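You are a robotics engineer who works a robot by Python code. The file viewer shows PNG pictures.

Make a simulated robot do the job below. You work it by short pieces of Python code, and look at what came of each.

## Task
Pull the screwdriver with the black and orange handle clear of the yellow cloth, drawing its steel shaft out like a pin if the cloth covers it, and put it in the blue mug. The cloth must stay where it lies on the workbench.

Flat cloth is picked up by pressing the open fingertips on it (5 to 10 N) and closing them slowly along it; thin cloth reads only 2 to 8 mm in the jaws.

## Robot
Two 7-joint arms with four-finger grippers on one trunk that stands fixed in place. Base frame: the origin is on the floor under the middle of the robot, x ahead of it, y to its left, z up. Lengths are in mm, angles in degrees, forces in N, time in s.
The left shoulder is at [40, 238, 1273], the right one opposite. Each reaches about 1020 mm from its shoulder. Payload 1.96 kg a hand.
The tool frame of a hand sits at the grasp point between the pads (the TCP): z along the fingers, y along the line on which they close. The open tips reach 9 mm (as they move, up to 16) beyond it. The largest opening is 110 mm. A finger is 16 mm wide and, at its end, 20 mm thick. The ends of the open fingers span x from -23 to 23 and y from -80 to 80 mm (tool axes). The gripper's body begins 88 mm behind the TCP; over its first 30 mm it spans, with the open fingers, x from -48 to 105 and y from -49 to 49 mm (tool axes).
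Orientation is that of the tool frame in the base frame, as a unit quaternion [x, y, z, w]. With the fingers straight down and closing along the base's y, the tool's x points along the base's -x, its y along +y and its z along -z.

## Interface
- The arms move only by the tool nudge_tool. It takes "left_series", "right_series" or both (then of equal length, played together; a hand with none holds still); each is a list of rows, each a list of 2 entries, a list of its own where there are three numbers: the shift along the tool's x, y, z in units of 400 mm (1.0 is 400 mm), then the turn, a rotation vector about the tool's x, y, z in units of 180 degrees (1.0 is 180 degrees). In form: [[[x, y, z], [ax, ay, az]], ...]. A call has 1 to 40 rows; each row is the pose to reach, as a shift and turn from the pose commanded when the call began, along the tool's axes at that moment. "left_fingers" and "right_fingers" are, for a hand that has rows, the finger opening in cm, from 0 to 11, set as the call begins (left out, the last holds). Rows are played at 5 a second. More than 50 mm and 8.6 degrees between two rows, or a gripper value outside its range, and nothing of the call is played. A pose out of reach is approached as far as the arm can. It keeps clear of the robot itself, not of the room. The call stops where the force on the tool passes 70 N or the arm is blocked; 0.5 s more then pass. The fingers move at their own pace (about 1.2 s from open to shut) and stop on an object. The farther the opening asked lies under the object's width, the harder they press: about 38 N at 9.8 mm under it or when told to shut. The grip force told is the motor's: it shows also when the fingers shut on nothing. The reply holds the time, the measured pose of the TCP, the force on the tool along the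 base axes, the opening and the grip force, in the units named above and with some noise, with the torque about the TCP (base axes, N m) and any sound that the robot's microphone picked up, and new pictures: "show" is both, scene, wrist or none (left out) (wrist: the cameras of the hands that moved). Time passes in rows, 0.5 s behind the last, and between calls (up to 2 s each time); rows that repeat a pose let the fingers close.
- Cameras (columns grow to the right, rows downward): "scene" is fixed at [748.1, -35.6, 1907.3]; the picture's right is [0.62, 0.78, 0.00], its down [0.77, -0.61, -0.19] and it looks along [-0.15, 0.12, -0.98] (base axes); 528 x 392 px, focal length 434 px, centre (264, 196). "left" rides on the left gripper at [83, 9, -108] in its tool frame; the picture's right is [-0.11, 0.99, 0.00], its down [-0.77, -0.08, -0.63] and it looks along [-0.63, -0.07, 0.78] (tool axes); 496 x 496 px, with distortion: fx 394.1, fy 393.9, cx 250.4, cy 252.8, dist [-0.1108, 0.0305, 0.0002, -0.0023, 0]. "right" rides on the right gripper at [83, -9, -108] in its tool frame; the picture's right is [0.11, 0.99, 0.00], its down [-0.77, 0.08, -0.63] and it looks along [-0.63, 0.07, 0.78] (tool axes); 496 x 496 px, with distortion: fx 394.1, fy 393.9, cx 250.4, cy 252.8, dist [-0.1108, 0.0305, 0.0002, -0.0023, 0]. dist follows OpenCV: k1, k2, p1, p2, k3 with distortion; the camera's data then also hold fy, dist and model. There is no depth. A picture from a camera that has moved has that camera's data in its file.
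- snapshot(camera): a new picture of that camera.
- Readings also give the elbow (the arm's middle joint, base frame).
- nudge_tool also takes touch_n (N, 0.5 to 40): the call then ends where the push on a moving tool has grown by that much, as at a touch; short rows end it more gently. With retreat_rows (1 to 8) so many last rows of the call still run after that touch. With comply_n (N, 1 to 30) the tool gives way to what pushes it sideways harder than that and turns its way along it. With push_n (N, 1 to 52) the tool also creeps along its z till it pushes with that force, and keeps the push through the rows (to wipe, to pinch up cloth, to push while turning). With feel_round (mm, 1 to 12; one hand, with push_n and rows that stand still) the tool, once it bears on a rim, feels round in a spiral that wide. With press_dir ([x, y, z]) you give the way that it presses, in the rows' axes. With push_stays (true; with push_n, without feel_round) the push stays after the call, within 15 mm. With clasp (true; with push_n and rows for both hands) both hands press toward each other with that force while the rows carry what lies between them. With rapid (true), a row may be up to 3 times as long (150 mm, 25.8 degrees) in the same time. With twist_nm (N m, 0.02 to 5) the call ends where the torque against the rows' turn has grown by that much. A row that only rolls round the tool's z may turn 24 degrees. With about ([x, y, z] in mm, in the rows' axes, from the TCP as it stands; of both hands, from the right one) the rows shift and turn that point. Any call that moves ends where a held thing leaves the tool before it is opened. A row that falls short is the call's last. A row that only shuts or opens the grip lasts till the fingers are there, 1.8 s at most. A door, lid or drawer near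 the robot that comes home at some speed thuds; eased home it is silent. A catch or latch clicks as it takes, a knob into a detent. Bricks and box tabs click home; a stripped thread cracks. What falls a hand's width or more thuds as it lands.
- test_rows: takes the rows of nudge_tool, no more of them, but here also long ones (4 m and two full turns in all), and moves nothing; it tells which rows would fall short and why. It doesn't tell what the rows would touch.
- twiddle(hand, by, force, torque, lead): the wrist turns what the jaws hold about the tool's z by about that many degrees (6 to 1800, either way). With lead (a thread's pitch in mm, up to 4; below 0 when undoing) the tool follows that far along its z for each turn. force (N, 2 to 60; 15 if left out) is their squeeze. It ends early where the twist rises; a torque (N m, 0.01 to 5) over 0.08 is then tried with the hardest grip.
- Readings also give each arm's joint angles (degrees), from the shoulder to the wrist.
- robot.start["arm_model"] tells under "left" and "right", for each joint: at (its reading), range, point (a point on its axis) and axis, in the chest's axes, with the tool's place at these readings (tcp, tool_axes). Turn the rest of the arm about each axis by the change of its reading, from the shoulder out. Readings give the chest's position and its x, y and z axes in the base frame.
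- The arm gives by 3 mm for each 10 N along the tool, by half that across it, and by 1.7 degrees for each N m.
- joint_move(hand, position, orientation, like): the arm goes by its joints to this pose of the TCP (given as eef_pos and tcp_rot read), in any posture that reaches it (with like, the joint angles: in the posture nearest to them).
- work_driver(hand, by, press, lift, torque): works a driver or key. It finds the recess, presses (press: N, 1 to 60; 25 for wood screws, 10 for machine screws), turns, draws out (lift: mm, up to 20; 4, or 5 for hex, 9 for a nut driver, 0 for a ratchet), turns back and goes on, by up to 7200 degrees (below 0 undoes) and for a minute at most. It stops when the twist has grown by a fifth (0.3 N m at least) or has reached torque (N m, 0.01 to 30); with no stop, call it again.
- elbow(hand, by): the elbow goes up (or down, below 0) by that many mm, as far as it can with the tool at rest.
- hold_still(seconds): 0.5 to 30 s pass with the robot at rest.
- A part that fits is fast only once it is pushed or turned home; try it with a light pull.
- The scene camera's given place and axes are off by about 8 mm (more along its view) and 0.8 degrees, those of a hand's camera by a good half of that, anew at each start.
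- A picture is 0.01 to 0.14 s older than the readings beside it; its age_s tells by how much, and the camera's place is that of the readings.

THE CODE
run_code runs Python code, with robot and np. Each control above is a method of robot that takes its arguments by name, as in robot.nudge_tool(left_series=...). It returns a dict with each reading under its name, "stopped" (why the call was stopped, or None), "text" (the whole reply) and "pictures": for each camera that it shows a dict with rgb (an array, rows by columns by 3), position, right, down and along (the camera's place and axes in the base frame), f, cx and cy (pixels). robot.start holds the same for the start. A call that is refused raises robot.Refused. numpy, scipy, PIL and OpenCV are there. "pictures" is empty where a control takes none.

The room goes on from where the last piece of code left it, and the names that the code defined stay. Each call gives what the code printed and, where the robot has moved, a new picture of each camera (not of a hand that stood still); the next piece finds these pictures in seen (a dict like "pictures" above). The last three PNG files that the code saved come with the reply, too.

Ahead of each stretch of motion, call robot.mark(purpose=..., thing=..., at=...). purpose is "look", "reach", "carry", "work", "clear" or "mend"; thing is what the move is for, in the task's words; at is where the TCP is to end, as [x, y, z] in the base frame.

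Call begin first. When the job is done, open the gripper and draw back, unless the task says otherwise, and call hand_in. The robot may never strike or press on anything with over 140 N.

Request:
begin()

```text
The code runs in /workdir/runs/start0.
time: 0.0
left_eef_pos: [455.0, 266.7, 1213.3]
left_tcp_rot: [-0.072, 0.997, -0.001, 0.0]
left_wrist_force: [0.5, 0.6, 0.4]
left_torque: [0.01, -0.02, 0.02]
left_grip_width: 110.3
left_finger_force: 0.1
left_joint angles: [110.0, 53.4, -87.4, 121.7, -112.6, 123.3, -144.3]
left_elbow: [311.0, 576.0, 1374.1]
right_eef_pos: [429.2, -122.3, 1245.0]
right_tcp_rot: [-0.07, 0.998, 0.0, 0.0]
right_wrist_force: [0.5, 0.4, -0.4]
right_torque: [-0.01, -0.05, -0.01]
right_grip_width: 109.9
right_finger_force: 0.0
right_joint angles: [103.3, 33.1, -72.2, 121.1, -115.5, 132.5, -143.9]
right_elbow: [416.1, -453.0, 1375.6]
chest position: [0.4, 0.3, 1272.7]
chest axes: [[1.0, 0.0, 0.0], [0.0, 1.0, 0.0], [0.0, 0.0, 1.0]]
at 0 s; pictures: scene, right, left
```

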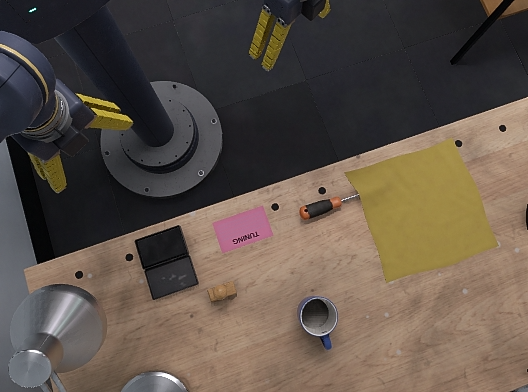

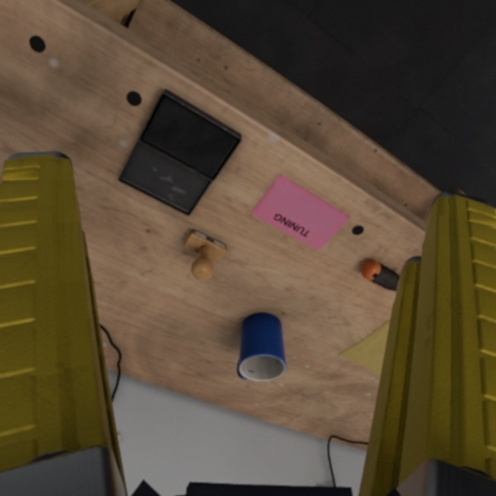

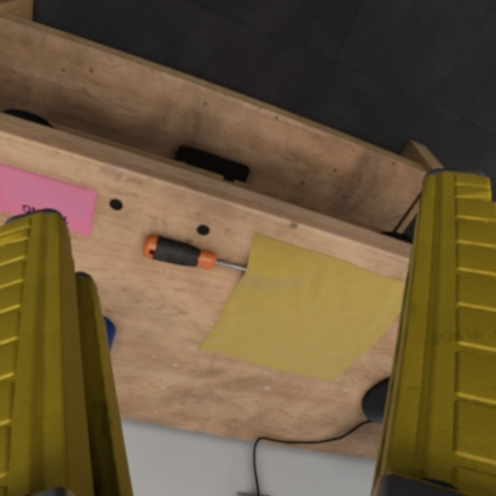

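```python
import numpy as np, cv2
from PIL import Image
S=robot.start
print(S.keys())
for k,p in S['pictures'].items():
    print(k,{a:b for a,b in p.items() if a!='rgb'})
print(S['arm_model'])
P0=S['pictures']
def up(p,name,box=None,s=3):
    im=Image.fromarray(p['rgb'] if isinstance(p,dict) else p)
    if box: im=im.crop(box)
    im=im.resize((im.width*s,im.height*s),Image.BICUBIC); im.save(name)
up(P0['scene'],'a.png',(270,120,528,380),4)
up(P0['left'],'b.png',(80,170,420,400),3)
up(P0['right'],'c.png',(160,160,430,400),4)
```

```text
dict_keys(['stopped', 'text', 'time', 'left_eef_pos', 'left_tcp_rot', 'left_wrist_force', 'left_torque', 'left_grip_width', 'left_finger_force', 'left_joint angles', 'left_elbow', 'right_eef_pos', 'right_tcp_rot', 'right_wrist_force', 'right_torque', 'right_grip_width', 'right_finger_force', 'right_joint angles', 'right_elbow', 'chest position', 'chest axes', 'pictures', 'arm_model'])
scene {'position': array([ 748.1,  -35.6, 1907.3]), 'right': array([0.6204, 0.7843, 0.    ]), 'down': array([ 0.7702, -0.6093, -0.1885]), 'along': array([-0.1479,  0.117 , -0.9821]), 'f': 434.0, 'cx': 264.0, 'cy': 196.0, 'age_s': 0.113}
right {'position': array([ 348.1, -143.5, 1351.2]), 'right': array([-2.453e-01,  9.694e-01,  1.000e-04]), 'down': array([0.7533, 0.1905, 0.6295]), 'along': array([ 0.6102,  0.1545, -0.777 ]), 'f': 394.1, 'cx': 250.4, 'cy': 252.8, 'fy': 393.9, 'dist': array([-0.1108,  0.0305,  0.0002, -0.0023,  0.    ]), 'model': 'radial', 'age_s': 0.09}
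left {'position': array([ 372.2,  263.9, 1320.5]), 'right': array([-3.670e-02,  9.993e-01, -9.000e-04]), 'down': array([0.7774, 0.0291, 0.6284]), 'along': array([ 0.628 ,  0.0223, -0.7779]), 'f': 394.1, 'cx': 250.4, 'cy': 252.8, 'fy': 393.9, 'dist': array([-0.1108,  0.0305,  0.0002, -0.0023,  0.    ]), 'model': 'radial', 'age_s': 0.089}
{'left': {'at': [110.0, 53.35, -87.42, 121.69, -112.6, 123.25, -144.28], 'range': [[-66.0, 170.0], [-23.0, 147.0], [-147.0, 147.0], [2.0, 144.0], [-164.0, 164.0], [-164.0, 164.0], [-172.0, 172.0]], 'point': [[40.0, 161.1, 0.0], [40.0, 238.3, 0.0], [114.5, 344.8, 27.1], [312.6, 573.6, 100.8], [377.8, 483.8, 129.9], [455.7, 266.8, 167.7], [455.6, 266.7, 112.7]], 'axis': [[0.0, -1.0, 0.0], [-0.342, 0.0, 0.9397], [-0.5609, -0.8023, -0.2041], [0.3756, -0.0269, -0.9264], [-0.3332, 0.9288, -0.162], [0.3997, 0.7689, 0.499], [0.0004, 0.0013, 1.0]], 'slides': [False, False, False, False, False, False, False], 'tcp': [455.6, 266.5, -60.2], 'tool_axes': [[-0.9897, -0.1434, 0.0006], [-0.1434, 0.9897, -0.0012], [-0.0004, -0.0013, -1.0]]}, 'right': {'at': [103.27, 33.07, -72.23, 121.12, -115.51, 132.51, -143.9], 'range': [[-66.0, 170.0], [-23.0, 147.0], [-147.0, 147.0], [2.0, 144.0], [-164.0, 164.0], [-164.0, 164.0], [-172.0, 172.0]], 'point': [[40.0, -161.1, 0.0], [40.0, -238.3, 0.0], [148.3, -310.8, 25.5], [415.3, -453.4, 98.9], [440.6, -349.1, 139.7], [429.2, -123.7, 199.7], [429.2, -123.6, 144.7]], 'axis': [[0.0, -1.0, 0.0], [0.2295, 0.0, -0.9733], [0.8156, -0.5457, 0.1923], [-0.3806, -0.2557, 0.8887], [-0.0485, 0.9652, 0.2569], [-0.604, 0.6209, -0.4997], [-0.0003, 0.0005, -1.0]], 'slides': [False, False, False, False, False, False, False], 'tcp': [429.2, -123.6, -28.2], 'tool_axes': [[-0.99, -0.1411, 0.0002], [-0.1411, 0.99, 0.0005], [-0.0003, 0.0005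, -1.0]]}}
at 0 s; pictures: a.png, b.png, c.png
```

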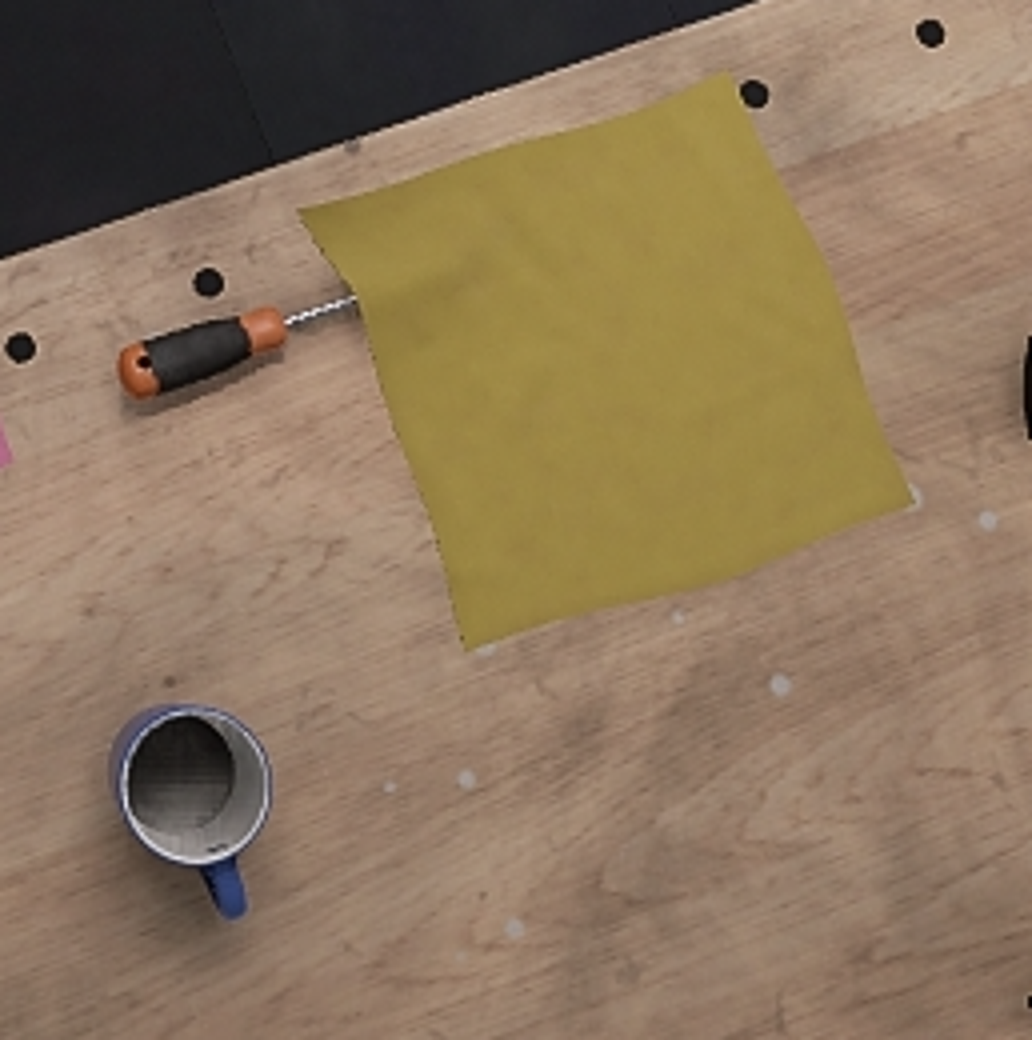

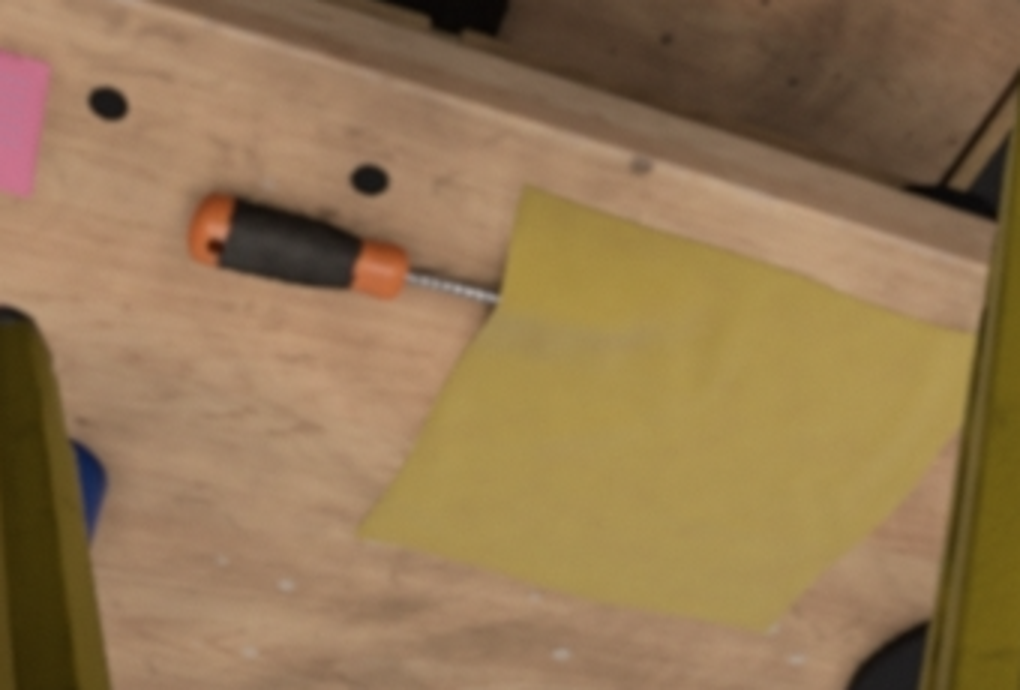

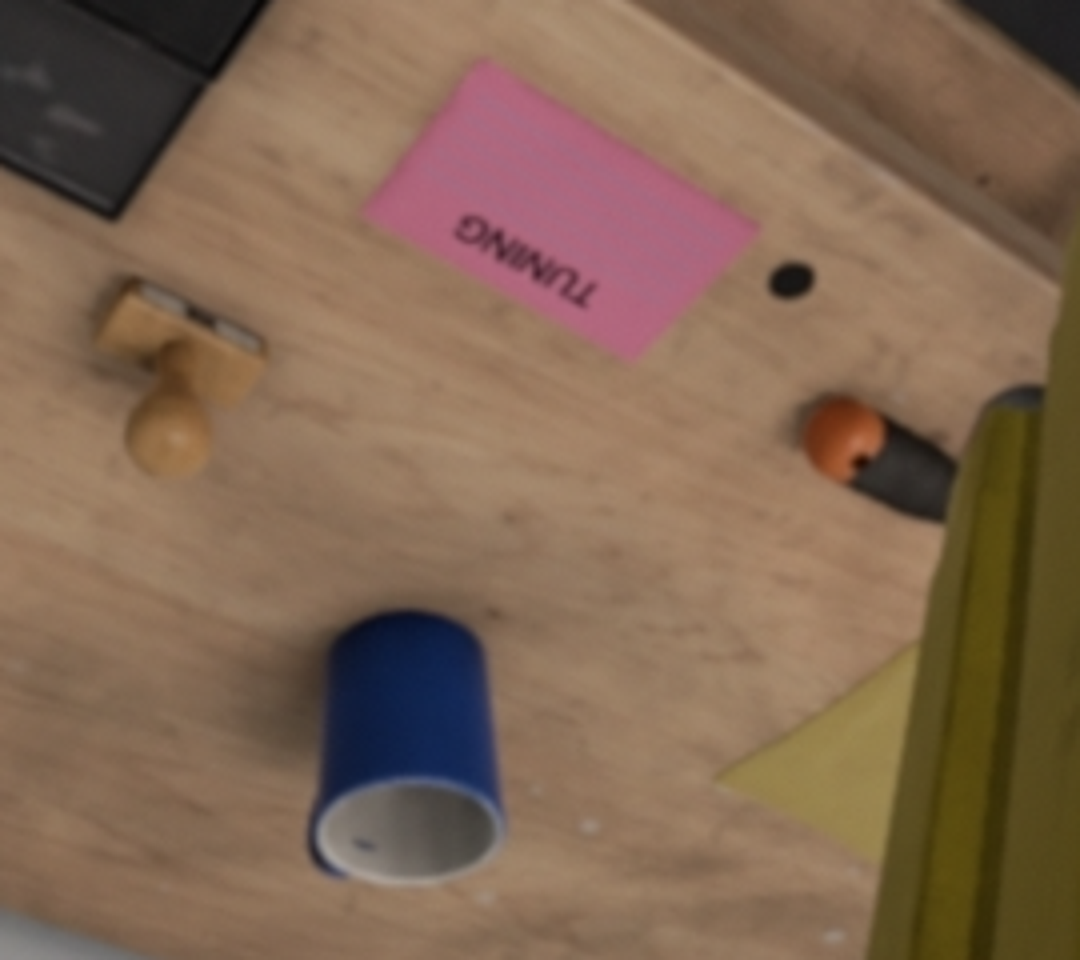

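```python
from scipy.spatial.transform import Rotation as R, Slerp
from scipy.optimize import least_squares
np.set_printoptions(precision=2,suppress=True)
def Kof(p): return np.array([[p['f'],0,p['cx']],[0,p.get('fy',p['f']),p['cy']],[0,0,1.]])
def Mof(p): return np.array([p['right'],p['down'],p['along']]).T
def ray(p,uv):
    d=np.array(p.get('dist',np.zeros(5)),float)
    n=cv2.undistortPoints(np.array([[uv]],float),Kof(p),d)[0,0]
    v=Mof(p)@np.array([n[0],n[1],1]); return np.array(p['position'],float),v/np.linalg.norm(v)
def proj(p,X):
    X=np.atleast_2d(np.array(X,float)); c=(X-p['position'])@Mof(p)
    d=np.array(p.get('dist',np.zeros(5)),float)
    return cv2.projectPoints(c,np.zeros(3),np.zeros(3),Kof(p),d)[0].reshape(-1,2)
def onz(p,uv,z):
    o,v=ray(p,uv); return o+v*(z-o[2])/v[2]
def tri(obs):
    A=np.zeros((3,3));b=np.zeros(3);rs=[]
    for p,uv in obs:
        o,v=ray(p,uv);M=np.eye(3)-np.outer(v,v);A+=M;b+=M@o;rs.append((o,M))
    X=np.linalg.solve(A,b); return X,np.array([np.linalg.norm(M@(X-o)) for o,M in rs])
sc=lambda x,y:(270+(x+.5)/4-.5,120+(y+.5)/4-.5)
lf=lambda x,y:(80+(x+.5)/3-.5,170+(y+.5)/3-.5)
rt=lambda x,y:(160+(x+.5)/4-.5,160+(y+.5)/4-.5)
s,l,r=P0['scene'],P0['left'],P0['right']
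pts={'hole1':[(s,sc(21,347)),(l,lf(108,103)),(r,rt(791,280))],
'hole2':[(s,sc(208,282)),(l,lf(369,180))],
'clothA':[(s,sc(299,209)),(l,lf(526,186))],
'clothB':[(s,sc(466,651)),(l,lf(358,536)),(r,rt(716,777))],
'clothC':[(s,sc(914,503)),(l,lf(768,632))],
'neck':[(s,sc(285,323)),(l,lf(408,276))],
'enter':[(s,sc(357,300)),(l,lf(499,298))],
'butt':[(s,sc(119,377)),(l,lf(188,226))],
'hh':[(s,sc(144,361)),(l,lf(215,245)),(r,rt(861,463))],
'mug':[(s,sc(195,785)),(r,rt(408,831))],
'pinkA':[(s,(263.5,206.5)),(l,lf(50,63)),(r,rt(762,229))],
'pinkB':[(s,(272,236)),(l,lf(30,197)),(r,rt(634,362))],
'hole3':[(s,(129,257)),(r,(134,98))],
'hole4':[(s,(79,274.5)),(r,(37,44))],
}
for k,o in pts.items(): print(k,*tri(o))
up(s,'a.png',None,2);up(l,'b.png',None,2);up(r,'c.png',None,2)
```

```text
hole1 [636.05  93.69 888.2 ] [ 6.48 10.86  5.2 ]
hole2 [672.36 206.39 899.06] [6.26 6.26]
clothA [671.19 275.75 902.74] [5.21 5.21]
clothB [932.06 186.87 883.12] [ 5.78 12.27  7.47]
clothC [1026.66  447.28  891.4 ] [5.71 5.71]
neck [719.37 223.59 908.17] [5.76 5.76]
enter [734.51 266.04 904.89] [5.07 5.07]
butt [686.19 127.37 916.31] [7.88 7.88]
hh [689.17 140.2  918.46] [5.7  9.96 5.23]
mug [876.73   8.13 971.68] [1.28 1.28]
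pinkA [618.26  72.75 887.64] [5.75 9.52 4.37]
pinkB [686.52  47.81 889.3 ] [ 8.43 11.82  4.7 ]
hole3 [ 515.66 -243.14  898.58] [4.98 4.98]
hole4 [ 478.77 -354.22  897.43] [6.7 6.7]
at 0 s; pictures: a.png, b.png, c.png
```

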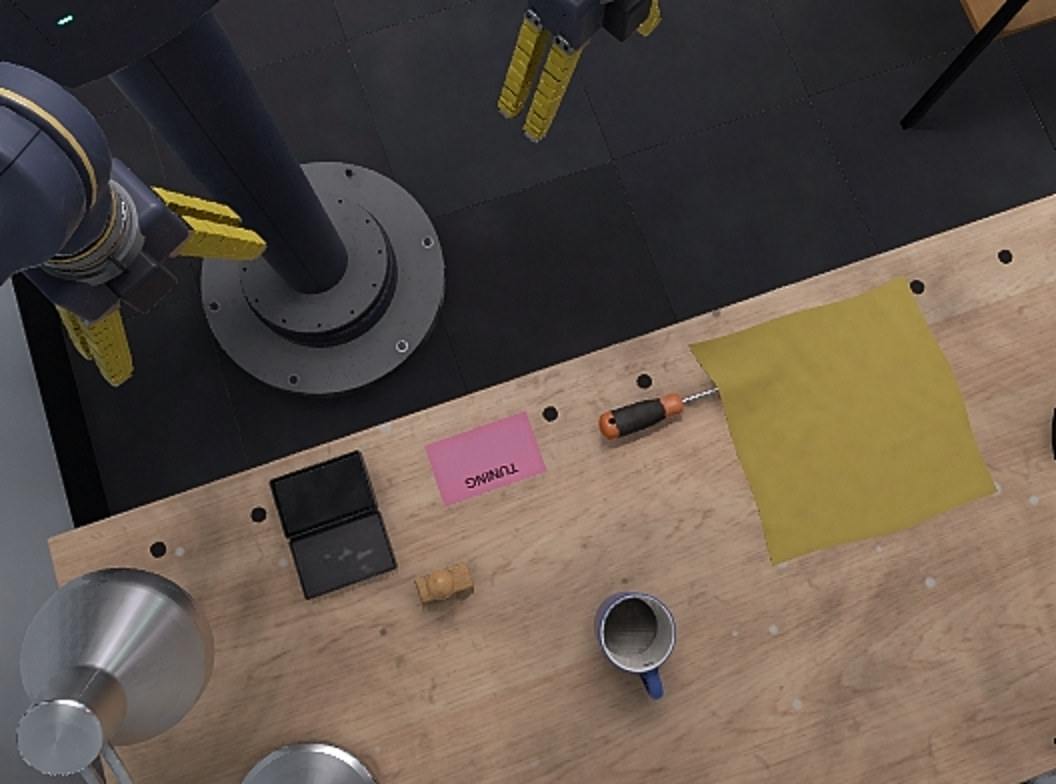

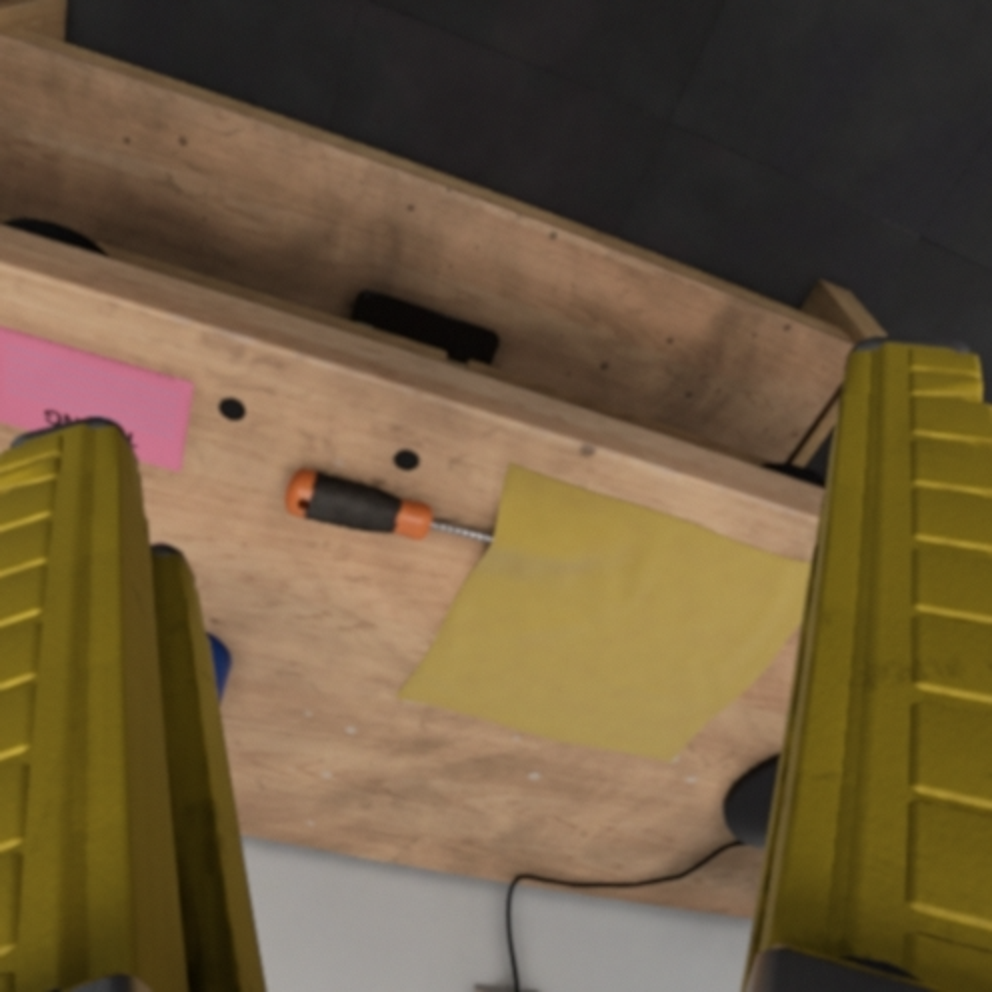

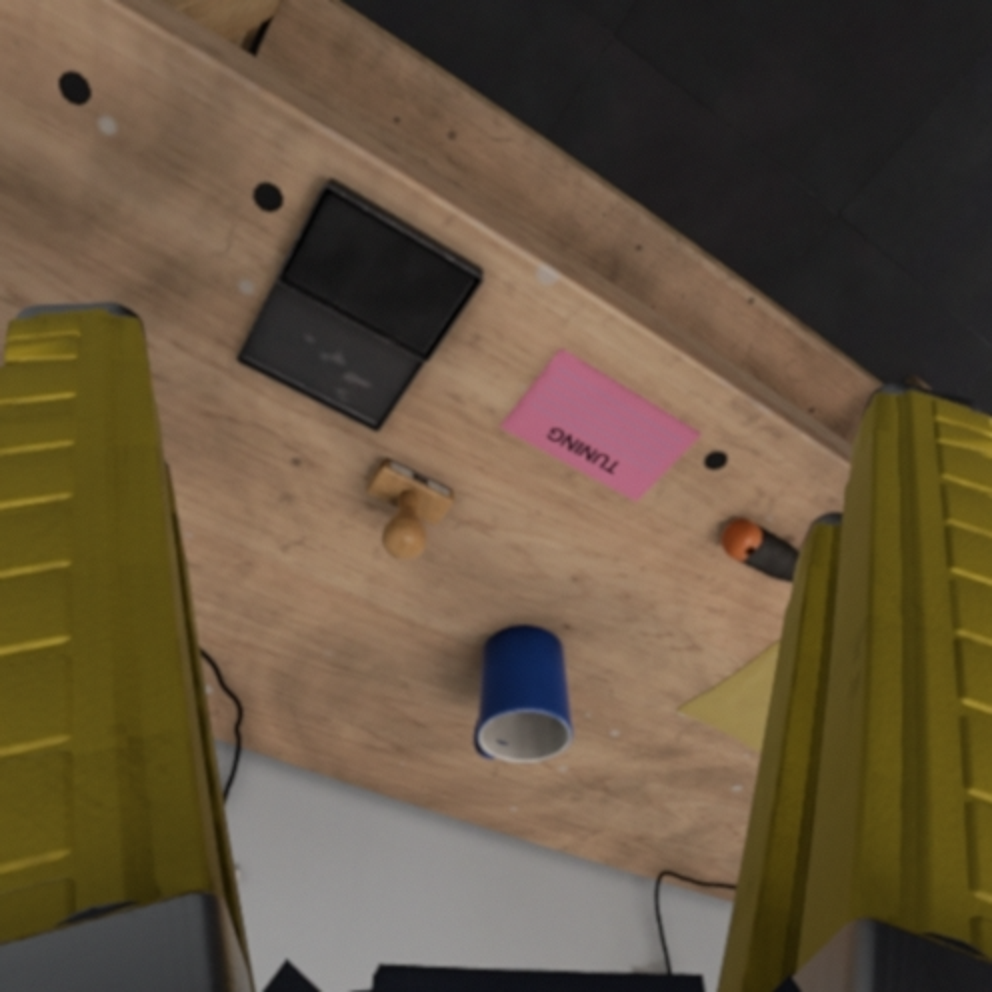

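```python
def snap(cam,n=6):
    ims=[]
    for i in range(n):
        o=robot.snapshot(camera=cam)
        p=o['pictures'][cam] if 'pictures' in o else o
        ims.append(p['rgb'].astype(float))
    p=dict(p);p['rgb']=np.clip(np.mean(ims,0)+.5,0,255).astype(np.uint8);return p
s0=snap('scene',4);l0=snap('left',4);r0=snap('right',4)
def blob(p,uv,w=9):
    g=p['rgb'].astype(float).mean(2);x,y=int(round(uv[0])),int(round(uv[1]))
    a=g[y-w:y+w+1,x-w:x+w+1];bg=np.percentile(a,75);m=np.clip((bg*0.85-a)/(bg*0.85-a.min()),0,1)
    Y,X=np.mgrid[y-w:y+w+1,x-w:x+w+1];return ((m*X).sum()/m.sum(),(m*Y).sum()/m.sum())
cams={'s':s0,'l':l0,'r':r0}
nm={id(s):'s',id(l):'l',id(r):'r'}
obs={k:[(nm[id(p)],uv) for p,uv in o] for k,o in pts.items()}
for k in ['hole1','hole2','hole3','hole4']:
    obs[k]=[(c,blob(cams[c],uv,6 if c=='s' else 11)) for c,uv in obs[k]];print(k,obs[k])
obs['spot1']=[('s',sc(466,779)),('l',lf(286,584)),('r',rt(589,825))]
obs['spot2']=[('s',sc(780,685)),('l',lf(561,655))]
obs['spot3']=[('s',sc(514,928)),('l',lf(251,653)),('r',rt(485,897))]
obs['spot2'].append(('r',rt(833,936)))
obs['pinkA'][0]=('s',(262.8,205.8));obs['pinkB'][0]=('s',(272.6,236.2))
flat=['hole1','hole2','hole3','hole4','spot1','spot2','spot3','pinkA','pinkB','clothB','clothC']
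def adj(p,x):
    q=dict(p);M=Mof(p);q['position']=p['position']+M@x[:3];M2=M@R.from_rotvec(np.radians(x[3:6])).as_matrix()
    q['right'],q['down'],q['along']=M2.T;return q
def bundle(obs,cams,flat,zprior=None):
    keys=list(obs);X0=np.array([tri([(cams[c],uv) for c,uv in obs[k]])[0] for k in keys])
    idx={'s':0,'l':1,'r':2}
    def res(x):
        C={c:adj(p,x[6*idx[c[0]]:6*idx[c[0]]+6]) for c,p in cams.items()};X=x[19:].reshape(-1,3);e=[]
        for k,P in zip(keys,X):
            for c,uv in obs[k]: e+=list((proj(C[c],P)[0]-uv)/(0.4 if k[:4] in('hole','spot') else 0.8))
            if k in flat:e.append((P[2]-x[18])/(0.3 if k[:5]!='cloth' else 2))
        e+=list(x[0:6]/[5,5,8,.5,.5,.5])+list(x[6:12]/[3,3,4,.3,.3,.3])+list(x[12:18]/[3,3,4,.3,.3,.3])
        if zprior:e.append((x[18]-zprior)/0.7)
        return np.array(e)
    o=least_squares(res,np.r_[np.zeros(18),890,X0.ravel()],loss='soft_l1',f_scale=2)
    x=o.x;cov=np.linalg.inv(o.jac.T@o.jac);sd=np.sqrt(np.diag(cov))
    print('cost',o.cost,'cam',x[:18].reshape(3,6),'z',x[18],sd[18])
    X=dict(zip(keys,x[19:].reshape(-1,3)))
    for k,d in zip(keys,sd[19:].reshape(-1,3)):print(k,X[k],d)
    return x,X
xb,XB=bundle(obs,cams,flat)
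up(s0,'a.png',(290,285,350,355),14);up(r0,'b.png',(225,300,300,390),11);up(s0,'c.png',(290,160,420,240),8)
```

```text
hole1 [('s', (np.float64(274.69387330864015), np.float64(206.4829730138333))), ('l', (np.float64(115.60572975274474), np.float64(204.14716325537546))), ('r', (np.float64(357.38016653917856), np.float64(229.73438658844816)))]
hole2 [('s', (np.float64(321.7169656437866), np.float64(190.24240887837303))), ('l', (np.float64(202.65356440950512), np.float64(229.67761747364662)))]
hole3 [('s', (np.float64(128.89474881848417), np.float64(256.9517066339926))), ('r', (np.float64(133.5445403638307), np.float64(98.18032585659326)))]
hole4 [('s', (np.float64(78.63987785915131), np.float64(274.373125790572))), ('r', (np.float64(36.95624864630713), np.float64(43.72298029023175)))]
cost 10.830904656311239 cam [[ 3.01  2.14  9.45 -0.32  0.58 -0.33]
 [ 0.59 -1.96 -0.72  0.11 -0.23  0.4 ]
 [-1.17  1.72 -2.62 -0.73  0.08 -0.17]] z 883.670128808069 5.562451754688824
hole1 [644.2   96.22 883.65] [4.03 2.75 5.55]
hole2 [682.49 208.76 883.68] [4.4  3.14 5.57]
clothA [681.49 279.73 886.96] [4.77 3.64 6.19]
clothB [940.3  189.43 883.86] [6.9  3.62 5.73]
clothC [1038.62  451.71  883.5 ] [8.23 5.75 5.71]
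neck [729.54 226.02 894.85] [5.05 3.39 5.95]
enter [745.13 269.2  891.37] [5.25 3.67 5.99]
butt [695.32 128.61 903.82] [4.64 3.01 5.83]
hh [697.37 142.95 915.09] [4.5  2.93 5.38]
mug [887.77  13.18 976.74] [6.02 3.15 5.07]
pinkA [624.76  75.16 883.69] [3.95 2.79 5.57]
pinkB [695.81  50.67 883.71] [4.5  2.91 5.57]
hole3 [ 529.23 -242.3   883.67] [3.5  3.95 5.57]
hole4 [ 491.01 -354.94  883.67] [3.49 4.97 5.57]
spot1 [993.62 141.55 883.59] [7.3  3.46 5.57]
spot2 [1066.57  317.54  883.69] [8.24 4.56 5.57]
spot3 [1071.85  109.93  883.66] [8.15 3.56 5.58]
at 0 s; pictures: a.png, b.png, c.png
```

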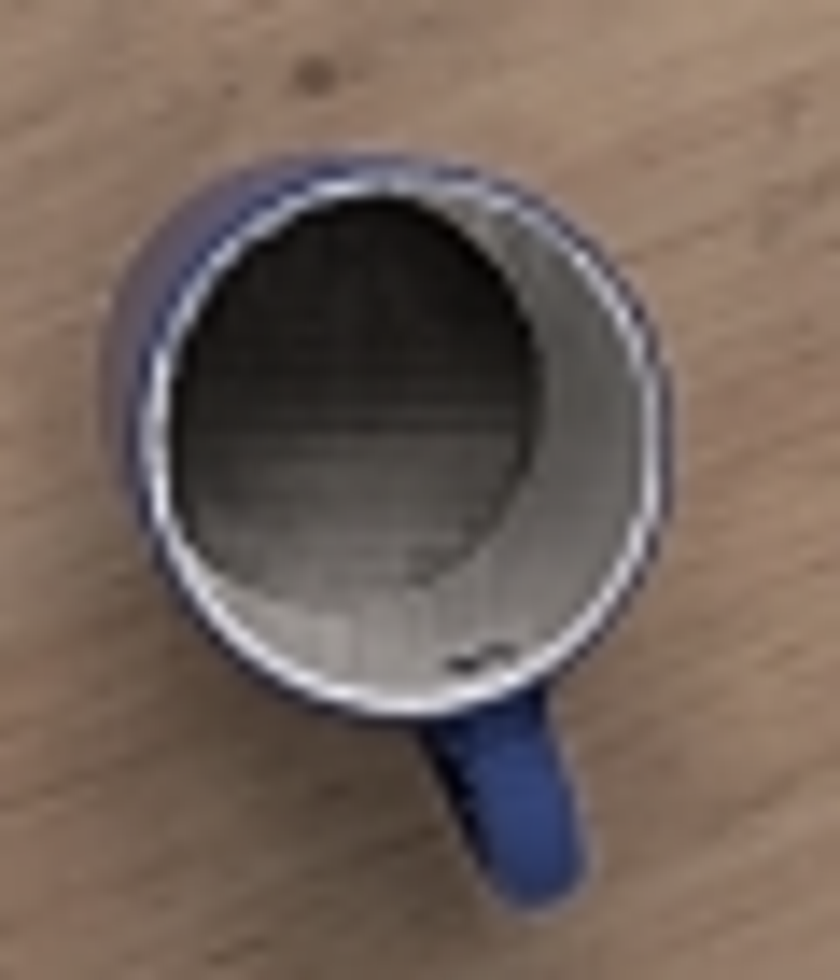

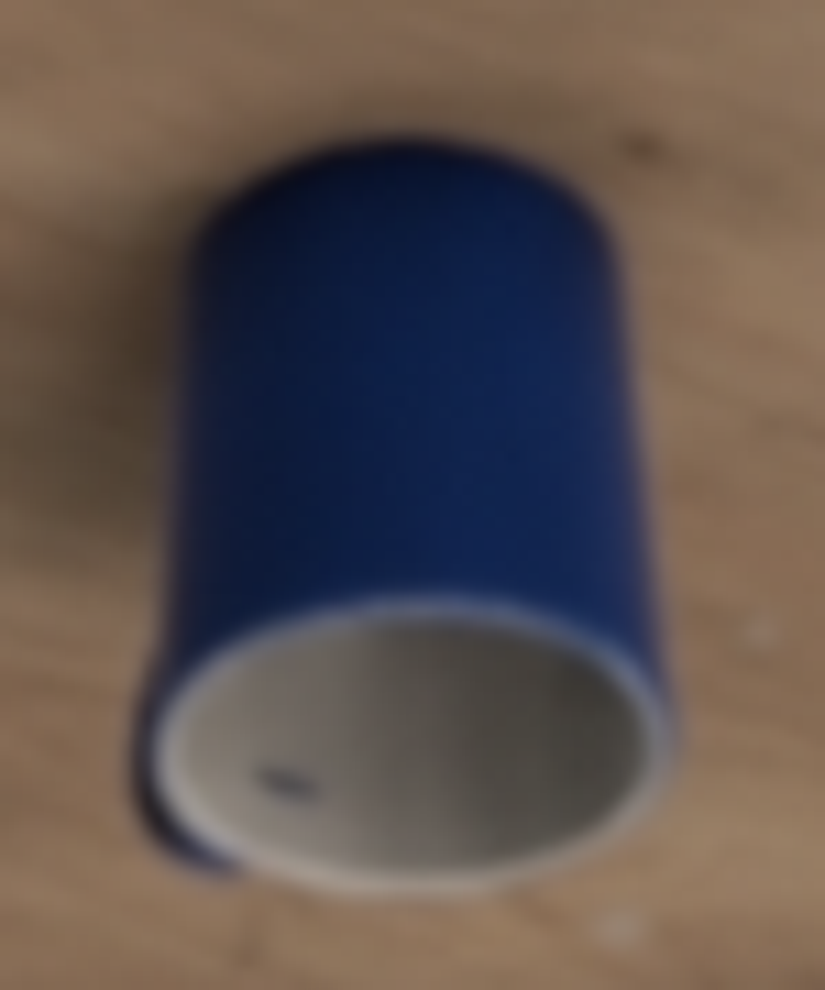

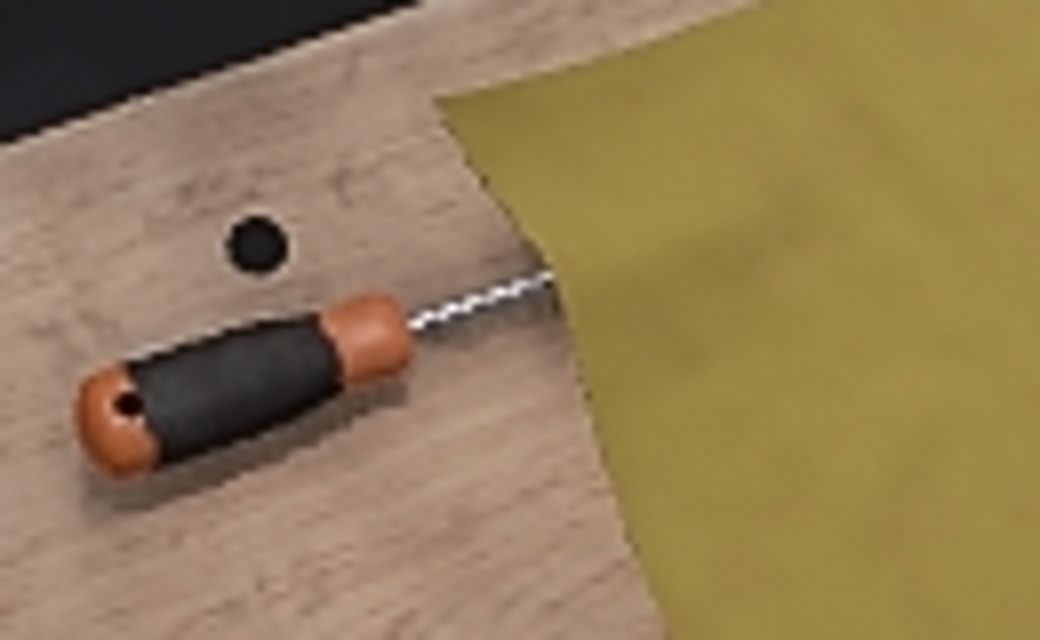

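```python
cmd={'p':np.array(S['left_eef_pos'],float),'R':R.from_quat(S['left_tcp_rot'])}
def rows_of(poses):
    Ri=cmd['R'].inv()
    return [[list(map(float,Ri.apply(p-cmd['p'])/400)),list(map(float,(Ri*Q).as_rotvec()/np.pi))] for p,Q in poses]
def ease(t): return t*t*(3-2*t)
def sample(f,mm=40,deg=7.5,nmin=2):
    for n in range(nmin,41):
        ps=[f(ease(i/n)) for i in range(n+1)]
        if all(np.linalg.norm(a[0]-b[0])<=mm and np.degrees((a[1].inv()*b[1]).magnitude())<=deg for a,b in zip(ps,ps[1:])):return ps[1:]
    raise ValueError('too long')
def bez(P,t):
    P=[np.array(p,float) for p in P]
    while len(P)>1:P=[a+(b-a)*t for a,b in zip(P,P[1:])]
    return P[0]
def sl(A,B,t): return A*R.from_rotvec((A.inv()*B).as_rotvec()*t)
def path(p,Q,via=(),p0=None,Q0=None,**k):
    p0=cmd['p'] if p0 is None else p0;Q0=cmd['R'] if Q0 is None else Q0
    return sample(lambda t:(bez([p0,*via,p],t),sl(Q0,Q,t)),**k)
def play(poses,**k):
    global last
    last=robot.nudge_tool(left_series=rows_of(poses),**k)
    if last['stopped']:
        cmd['p']=np.array(last['left_eef_pos'],float);cmd['R']=R.from_quat(last['left_tcp_rot'])
    else: cmd['p'],cmd['R']=poses[-1]
    print(last['text']);return last
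def orient(yaw,pitch):
    # screwdriver (tool -x) points along yaw, pitched down by pitch
    y,b=np.radians([yaw,pitch]);h=np.array([np.cos(y),np.sin(y),0]);dn=np.array([0,0,-1.])
    d=np.cos(b)*h+np.sin(b)*dn;z=np.cos(b)*dn-np.sin(b)*h
    return R.from_matrix(np.array([-d,np.cross(z,-d),z]).T)
u=XB['enter']-XB['butt'];yaw=np.degrees(np.arctan2(u[1],u[0]));print(yaw)
uh=np.array([np.cos(np.radians(yaw)),np.sin(np.radians(yaw)),0])
G=XB['butt']+uh*42;G[2]=902
Qg=orient(yaw,0)
pre=G+[0,0,110]
for fy in (95,110,125,140,160):
  for pit in (62,80):
    Qf=orient(fy,pit);tip=np.array([888,13,895.])
    Pf=tip+Qf.apply([165,0,0])
    t=robot.test_rows(left_series=rows_of([(pre,Qg),(G,Qg),(G-110*uh,Qg),(G-110*uh+[0,0,120],Qg),(Pf+[0,0,120],Qf),(Pf,Qf)]))
    print(fy,pit,t['text'])
```

```text
70.49235614445043
95 62 left hand would fall short: row 5, 6 (row 5: the arm is stretched; short by 98.0 mm and 22.0 degrees; no clear posture reaches the last pose from here)
95 80 left hand would fall short: row 5, 6 (row 5: the arm is stretched; short by 83.0 mm and 26.0 degrees; no clear posture reaches the last pose from here)
110 62 left hand would fall short: row 5, 6 (row 5: the arm is stretched; short by 57.0 mm and 13.0 degrees; no clear posture reaches the last pose from here)
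110 80 left hand would fall short: row 6 (row 6: the arm is stretched; short by 60.0 mm and 0.0 degrees; no clear posture reaches the last pose from here; it does with the tool turned by [2.0, -5.0, 30.0] degrees about the base axes)
125 62 left hand would fall short: row 6 (row 6: the arm is stretched; short by 50.0 mm and 0.0 degrees; no clear posture reaches the last pose from here)
125 80 every row is in reach
140 62 every row is in reach
140 80 every row is in reach
160 62 every row is in reach
160 80 left hand would fall short: row 5, 6 (row 5: joint 5 at its end (1 is at the shoulder); short by 27.0 mm and 10.0 degrees; another posture of the arm reaches the last pose)
at 0 s; pictures: scene
```

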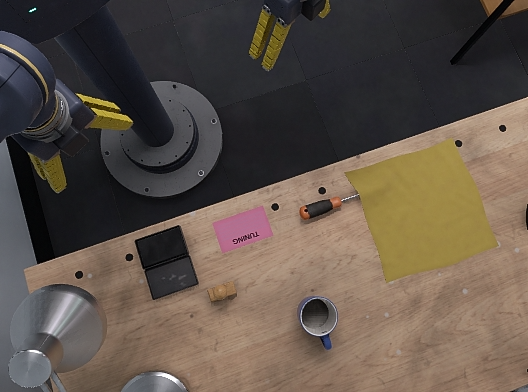

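```python
pre=G+[0,0,85]
robot.mark(purpose='reach',thing='screwdriver with the black and orange handle',at=[float(v) for v in G])
ps=path(pre,Qg,via=[pre+[-30,10,130]],mm=42)
print(len(ps),robot.test_rows(left_series=rows_of(ps))['text'])
play(ps,left_fingers=6.5)
l1=snap('left',4);s1=snap('scene',2)
up(l1,'a.png',None,2)
```

```text
14 every row is in reach
time: 3.3
left_eef_pos: [709.2, 169.1, 984.8]
left_tcp_rot: [-0.576, 0.818, -0.001, 0.002]
left_wrist_force: [-0.1, 0.4, -0.6]
left_torque: [-0.01, -0.01, 0.02]
left_grip_width: 65.5
left_finger_force: 2.9
left_joint angles: [83.8, 25.3, -87.8, 72.6, -129.2, 106.5, -96.2]
left_elbow: [450.3, 399.5, 1231.0]
right_eef_pos: [429.2, -122.1, 1245.0]
right_tcp_rot: [-0.07, 0.998, 0.0, 0.0]
right_wrist_force: [0.0, -0.4, -1.2]
right_torque: [-0.04, 0.01, -0.01]
right_grip_width: 109.9
right_finger_force: 0.1
right_joint angles: [103.3, 33.1, -72.2, 121.1, -115.5, 132.5, -143.9]
right_elbow: [416.1, -453.0, 1375.6]
left joints allow a turn about the tool's z of: [80.0, -280.0]
chest position: [0.4, 0.4, 1272.7]
chest axes: [[1.0, 0.0, 0.0], [0.0, 1.0, -0.0001], [0.0, 0.0001, 1.0]]
at 3 s; pictures: scene, left, a.png
```

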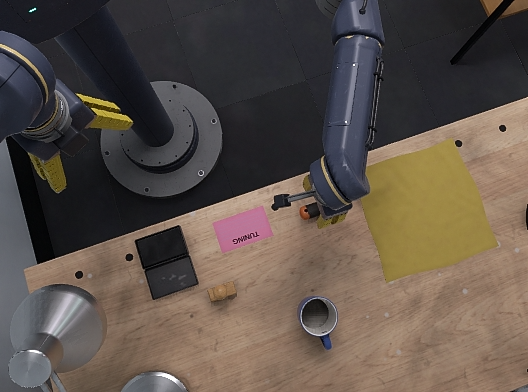

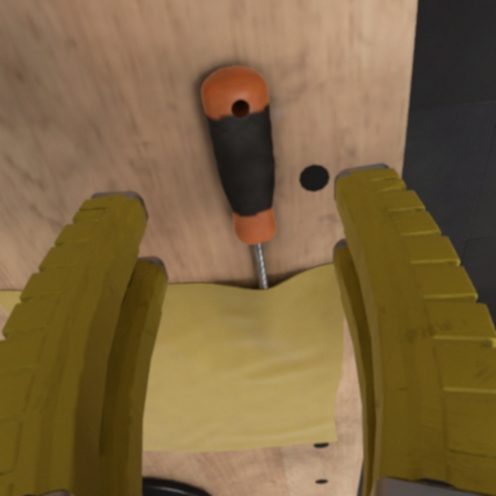

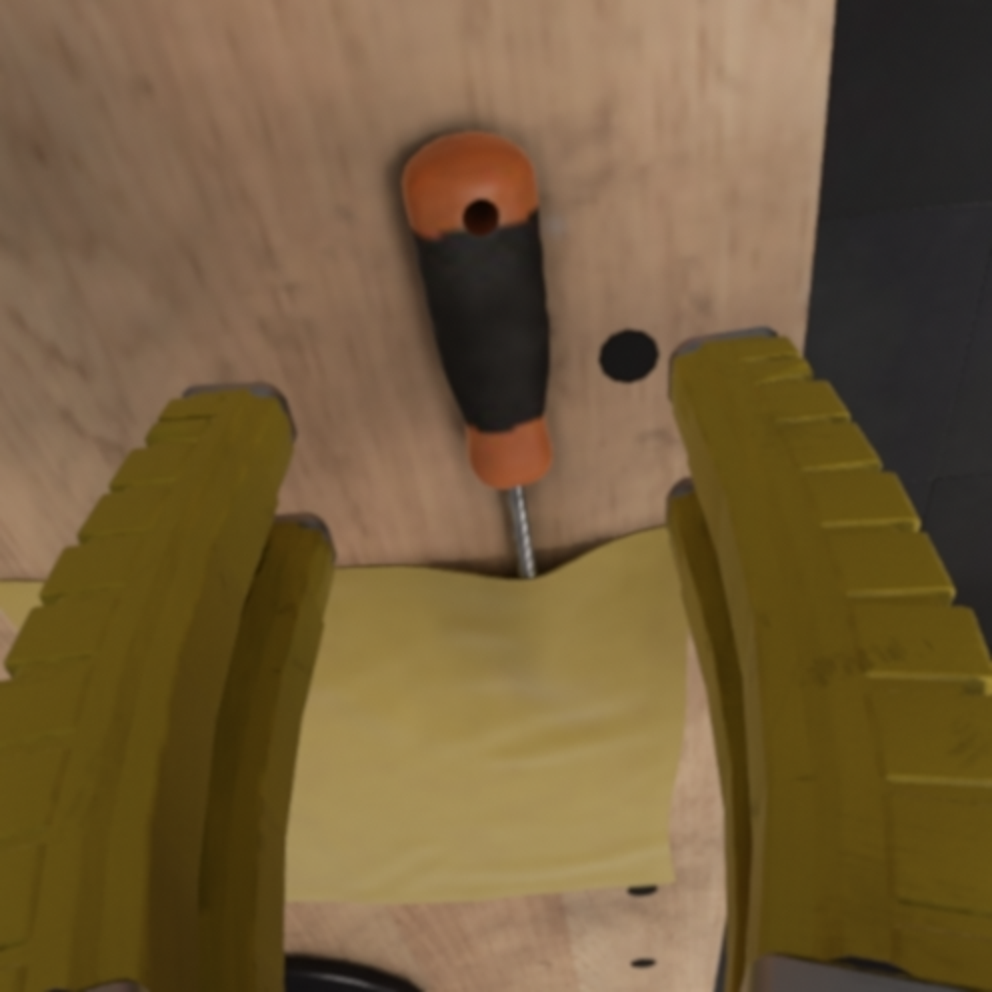

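```python
h2=lambda x,y:((x+.5)/2-.5,(y+.5)/2-.5)
cams['l1']=l1
obs['hole2'].append(('l1',blob(l1,h2(628,355),20)))
obs['hh'].append(('l1',h2(481,216)))
obs['enter'].append(('l1',h2(528,577)))
obs['clothD']=[('s',sc(731,71)),('l1',h2(673,880))]
obs['hole6']=[('s',blob(s0,sc(930,33),6)),('l1',h2(643,963))]
flat+=['hole6','clothD']
xb,XB=bundle(obs,cams,flat)
L1=adj(l1,xb[6:12]);zt=xb[18]
for nme,a,b,h in [('cap',(403,188),(537,180),17),('blk0',(416,240),(540,222),17),('mid',(436,340),(549,328),16),('blk1',(466,426),(545,417),14),('neck',(470,458),(552,452),13)]:
    A=onz(L1,h2(*a),zt+h);B=onz(L1,h2(*b),zt+h);print(nme,(A+B)/2,np.linalg.norm(A-B))
print(onz(L1,h2(514,490),zt+11),onz(L1,h2(528,577),zt+8))
# check of the camera against the fingers
Pm=np.array(last['left_eef_pos']);Qm=R.from_quat(last['left_tcp_rot'])
for c in (l1,L1):
    print(proj(c,Pm+Qm.apply([[23,-32.7,14],[23,32.7,14],[-7,-32.7,14],[-7,32.7,14]]))*2)
```

```text
cost 12.093440070010733 cam [[ 3.72  1.36  6.04 -0.37  0.68 -0.39]
 [ 2.55 -2.47 -0.89  0.07 -0.09  0.4 ]
 [-0.79  1.5  -2.45 -0.76  0.13 -0.19]] z 880.9345006554171 3.1385946691077735
hole1 [645.72  98.49 880.91] [1.36 1.3  3.14]
hole2 [684.16 211.74 880.96] [1.16 1.08 3.14]
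clothA [683.07 283.11 884.44] [1.99 1.38 4.21]
clothB [943.68 192.61 881.16] [2.22 1.67 3.47]
clothC [1042.66  456.83  880.96] [2.71 2.24 3.59]
neck [731.43 229.13 892.35] [2.05 1.41 4.05]
enter [746.27 272.82 891.02] [1.15 1.4  3.32]
butt [697.05 131.11 901.27] [1.99 1.55 3.94]
hh [699.2  145.44 912.51] [1.28 1.16 3.34]
mug [890.65  15.07 974.69] [2.47 1.95 3.69]
pinkA [626.17  77.3  880.96] [1.57 1.51 3.15]
pinkB [697.65  52.77 880.97] [1.68 1.62 3.15]
hole3 [ 530.32 -242.05  880.94] [2.31 2.55 3.15]
hole4 [ 491.98 -355.28  880.94] [2.66 3.19 3.15]
spot1 [997.4  144.5  880.86] [1.95 1.58 3.16]
spot2 [1070.9   321.76  880.97] [2.11 1.7  3.17]
spot3 [1076.19  112.76  880.92] [2.27 1.8  3.17]
clothD [779.68 551.3  879.9 ] [1.51 3.09 3.36]
hole6 [838.08 666.05 880.93] [1.57 2.84 3.13]
cap [700.51 141.45 897.93] 32.42231106182753
blk0 [704.19 152.69 897.93] 31.35926082407891
mid [713.95 180.24 896.93] 30.95272776915209
blk1 [723.77 208.44 894.93] 23.625177596707406
neck [727.9  220.78 893.93] 25.306486514555118
[733.61 234.94 891.93] [747.2  274.98 888.93]
[[294.5  348.96]
 [675.38 311.4 ]
 [335.02 485.29]
 [671.35 455.93]]
[[281.62 366.68]
 [659.49 326.74]
 [324.39 500.1 ]
 [658.28 468.85]]
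at 3 s; pictures: none, as the robot has not moved
```

```python
yaw=70.7;uh=np.array([np.cos(np.radians(yaw)),np.sin(np.radians(yaw)),0]);Qg=orient(yaw,0)
cmd['p']=Pm.copy()
G=np.array([708.6,164.6,901.])
robot.mark(purpose='reach',thing='screwdriver with the black and orange handle',at=[float(v) for v in G])
play(path(G,Qg,mm=20))
l2=snap('left',4)
up(l2,'a.png',None,2)
```

```text
time: 5.1
left_eef_pos: [709.1, 162.9, 902.5]
left_tcp_rot: [-0.578, 0.816, -0.001, 0.0]
left_wrist_force: [-0.6, 0.3, 0.7]
left_torque: [0.03, -0.01, 0.01]
left_grip_width: 65.5
left_finger_force: 2.3
left_joint angles: [76.5, 23.5, -87.1, 68.9, -131.6, 100.1, -94.4]
left_elbow: [445.8, 382.4, 1177.4]
right_eef_pos: [429.2, -122.2, 1245.1]
right_tcp_rot: [-0.07, 0.998, 0.0, 0.0]
right_wrist_force: [0.1, 0.1, 0.3]
right_torque: [0.0, -0.02, -0.01]
right_grip_width: 109.9
right_finger_force: 0.1
right_joint angles: [103.3, 33.1, -72.2, 121.1, -115.5, 132.5, -143.9]
right_elbow: [416.1, -453.0, 1375.6]
left joints allow a turn about the tool's z of: [80.0, -280.0]
chest position: [0.4, 0.3, 1272.7]
chest axes: [[1.0, 0.0, 0.0], [0.0, 1.0, 0.0], [0.0, 0.0, 1.0]]
at 5 s; pictures: scene, left, a.png
```

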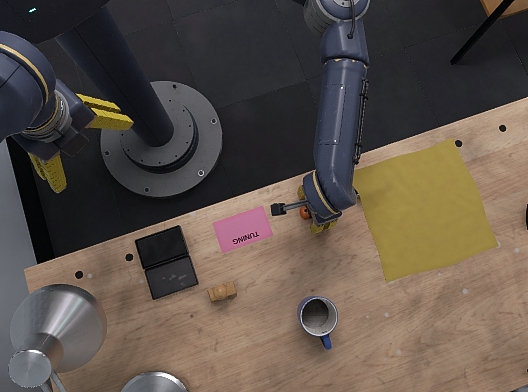

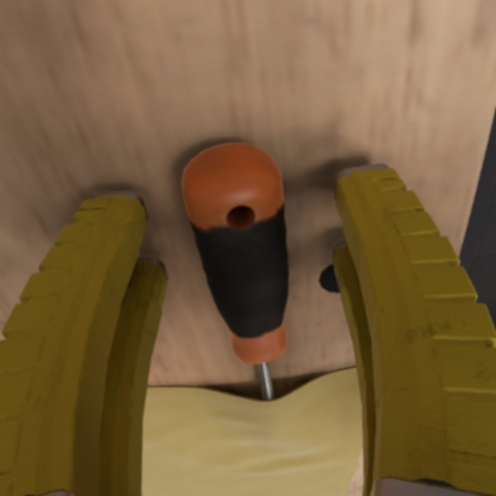

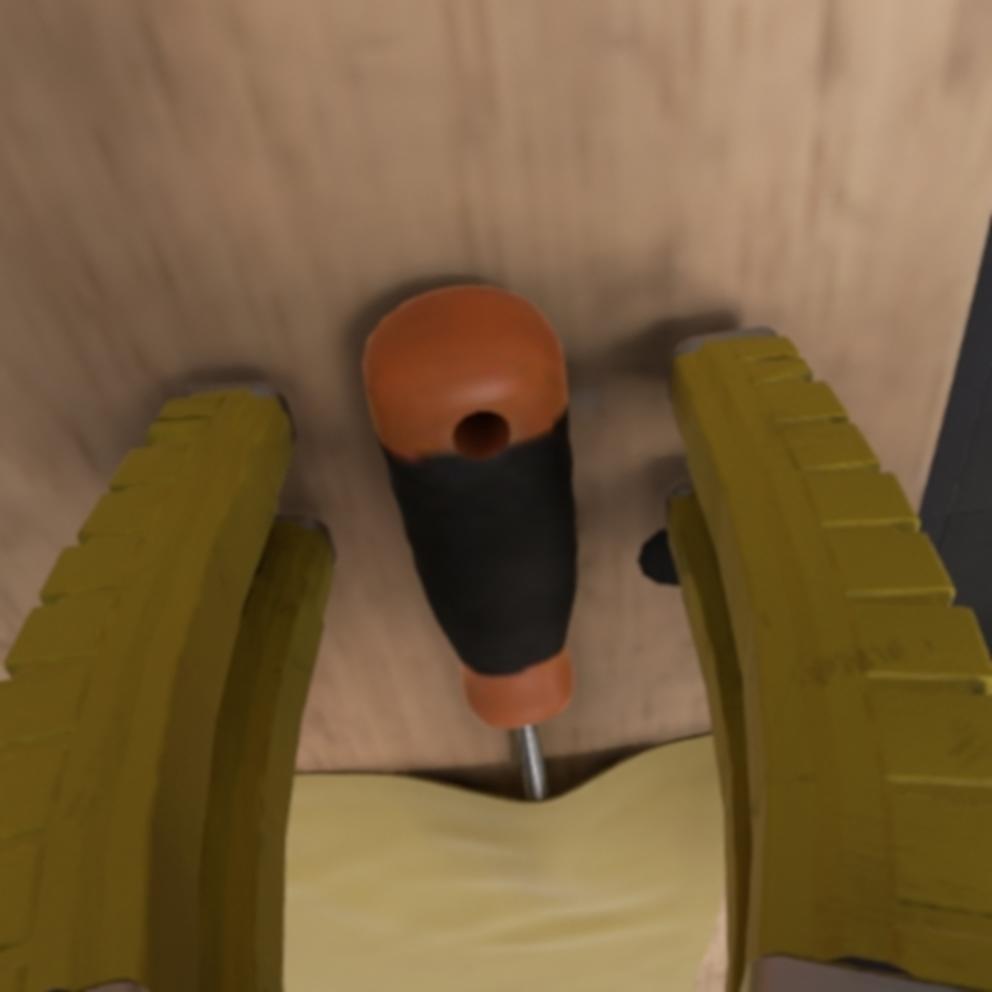

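```python
cams['l2']=l2
obs['hh'].append(('l2',h2(482,434)))
obs['enter'].append(('l2',h2(538,800)))
obs['h2edge']=[('l1',h2(599,357)),('l2',h2(639,559))];flat.append('h2edge')
xb,XB=bundle(obs,cams,flat)
L2=adj(l2,xb[6:12]);zt=xb[18]
for nme,a,b,h in [('cap',(364,375),(566,360),17),('blk0',(383,448),(571,422),17),('mid',(418,580),(577,570),16),('neck',(463,690),(575,680),13)]:
    A=onz(L2,h2(*a),zt+h);B=onz(L2,h2(*b),zt+h);print(nme,(A+B)/2,np.linalg.norm(A-B))
print(l1['position'],l2['position'])
```

```text
cost 23.987489727309224 cam [[ 4.6   1.31  5.55 -0.42  0.5  -0.5 ]
 [ 4.92 -3.89 -2.43  0.13 -0.46  0.04]
 [-2.46  0.45 -3.53 -0.75  0.09 -0.36]] z 880.1475789358034 3.1681757326584963
hole1 [644.84  96.21 880.13] [1.36 1.26 3.17]
hole2 [682.71 210.19 880.18] [1.09 1.04 3.17]
clothA [681.9  281.71 882.44] [1.95 1.32 4.23]
clothB [942.93 191.15 880.33] [2.28 1.71 3.49]
clothC [1040.7   455.79  879.39] [2.74 2.21 3.6 ]
neck [730.49 227.63 890.88] [2.04 1.39 4.09]
enter [745.27 271.05 891.31] [1.15 1.29 3.17]
butt [696.32 129.2  900.46] [2.   1.55 4.  ]
hh [698.79 143.78 910.46] [1.41 1.13 3.23]
mug [890.42  13.58 974.07] [2.54 2.01 3.7 ]
pinkA [625.31  74.89 880.18] [1.58 1.48 3.18]
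pinkB [697.13  50.35 880.2 ] [1.72 1.62 3.18]
hole3 [ 530.14 -245.04  880.16] [2.43 2.53 3.18]
hole4 [ 491.98 -358.74  880.16] [2.81 3.17 3.18]
spot1 [996.9  143.03 880.1 ] [2.03 1.66 3.19]
spot2 [1069.47  320.57  880.13] [2.17 1.75 3.19]
spot3 [1075.89  111.39  880.19] [2.39 1.9  3.19]
clothD [777.8  549.14 879.  ] [1.41 3.   3.44]
hole6 [835.95 663.58 880.12] [1.48 2.67 3.17]
h2edge [691.65 206.44 880.12] [1.2  1.15 3.18]
cap [700.1  138.63 897.15] 32.692692039618066
blk0 [704.33 151.09 897.15] 32.67170482295437
mid [715.93 183.22 896.15] 31.746846132789145
neck [728.22 220.02 893.15] 26.371849255096787
[ 671.9   94.2 1092.5] [ 673.7   87.8 1009.8]
at 5 s; pictures: none, as the robot has not moved
```

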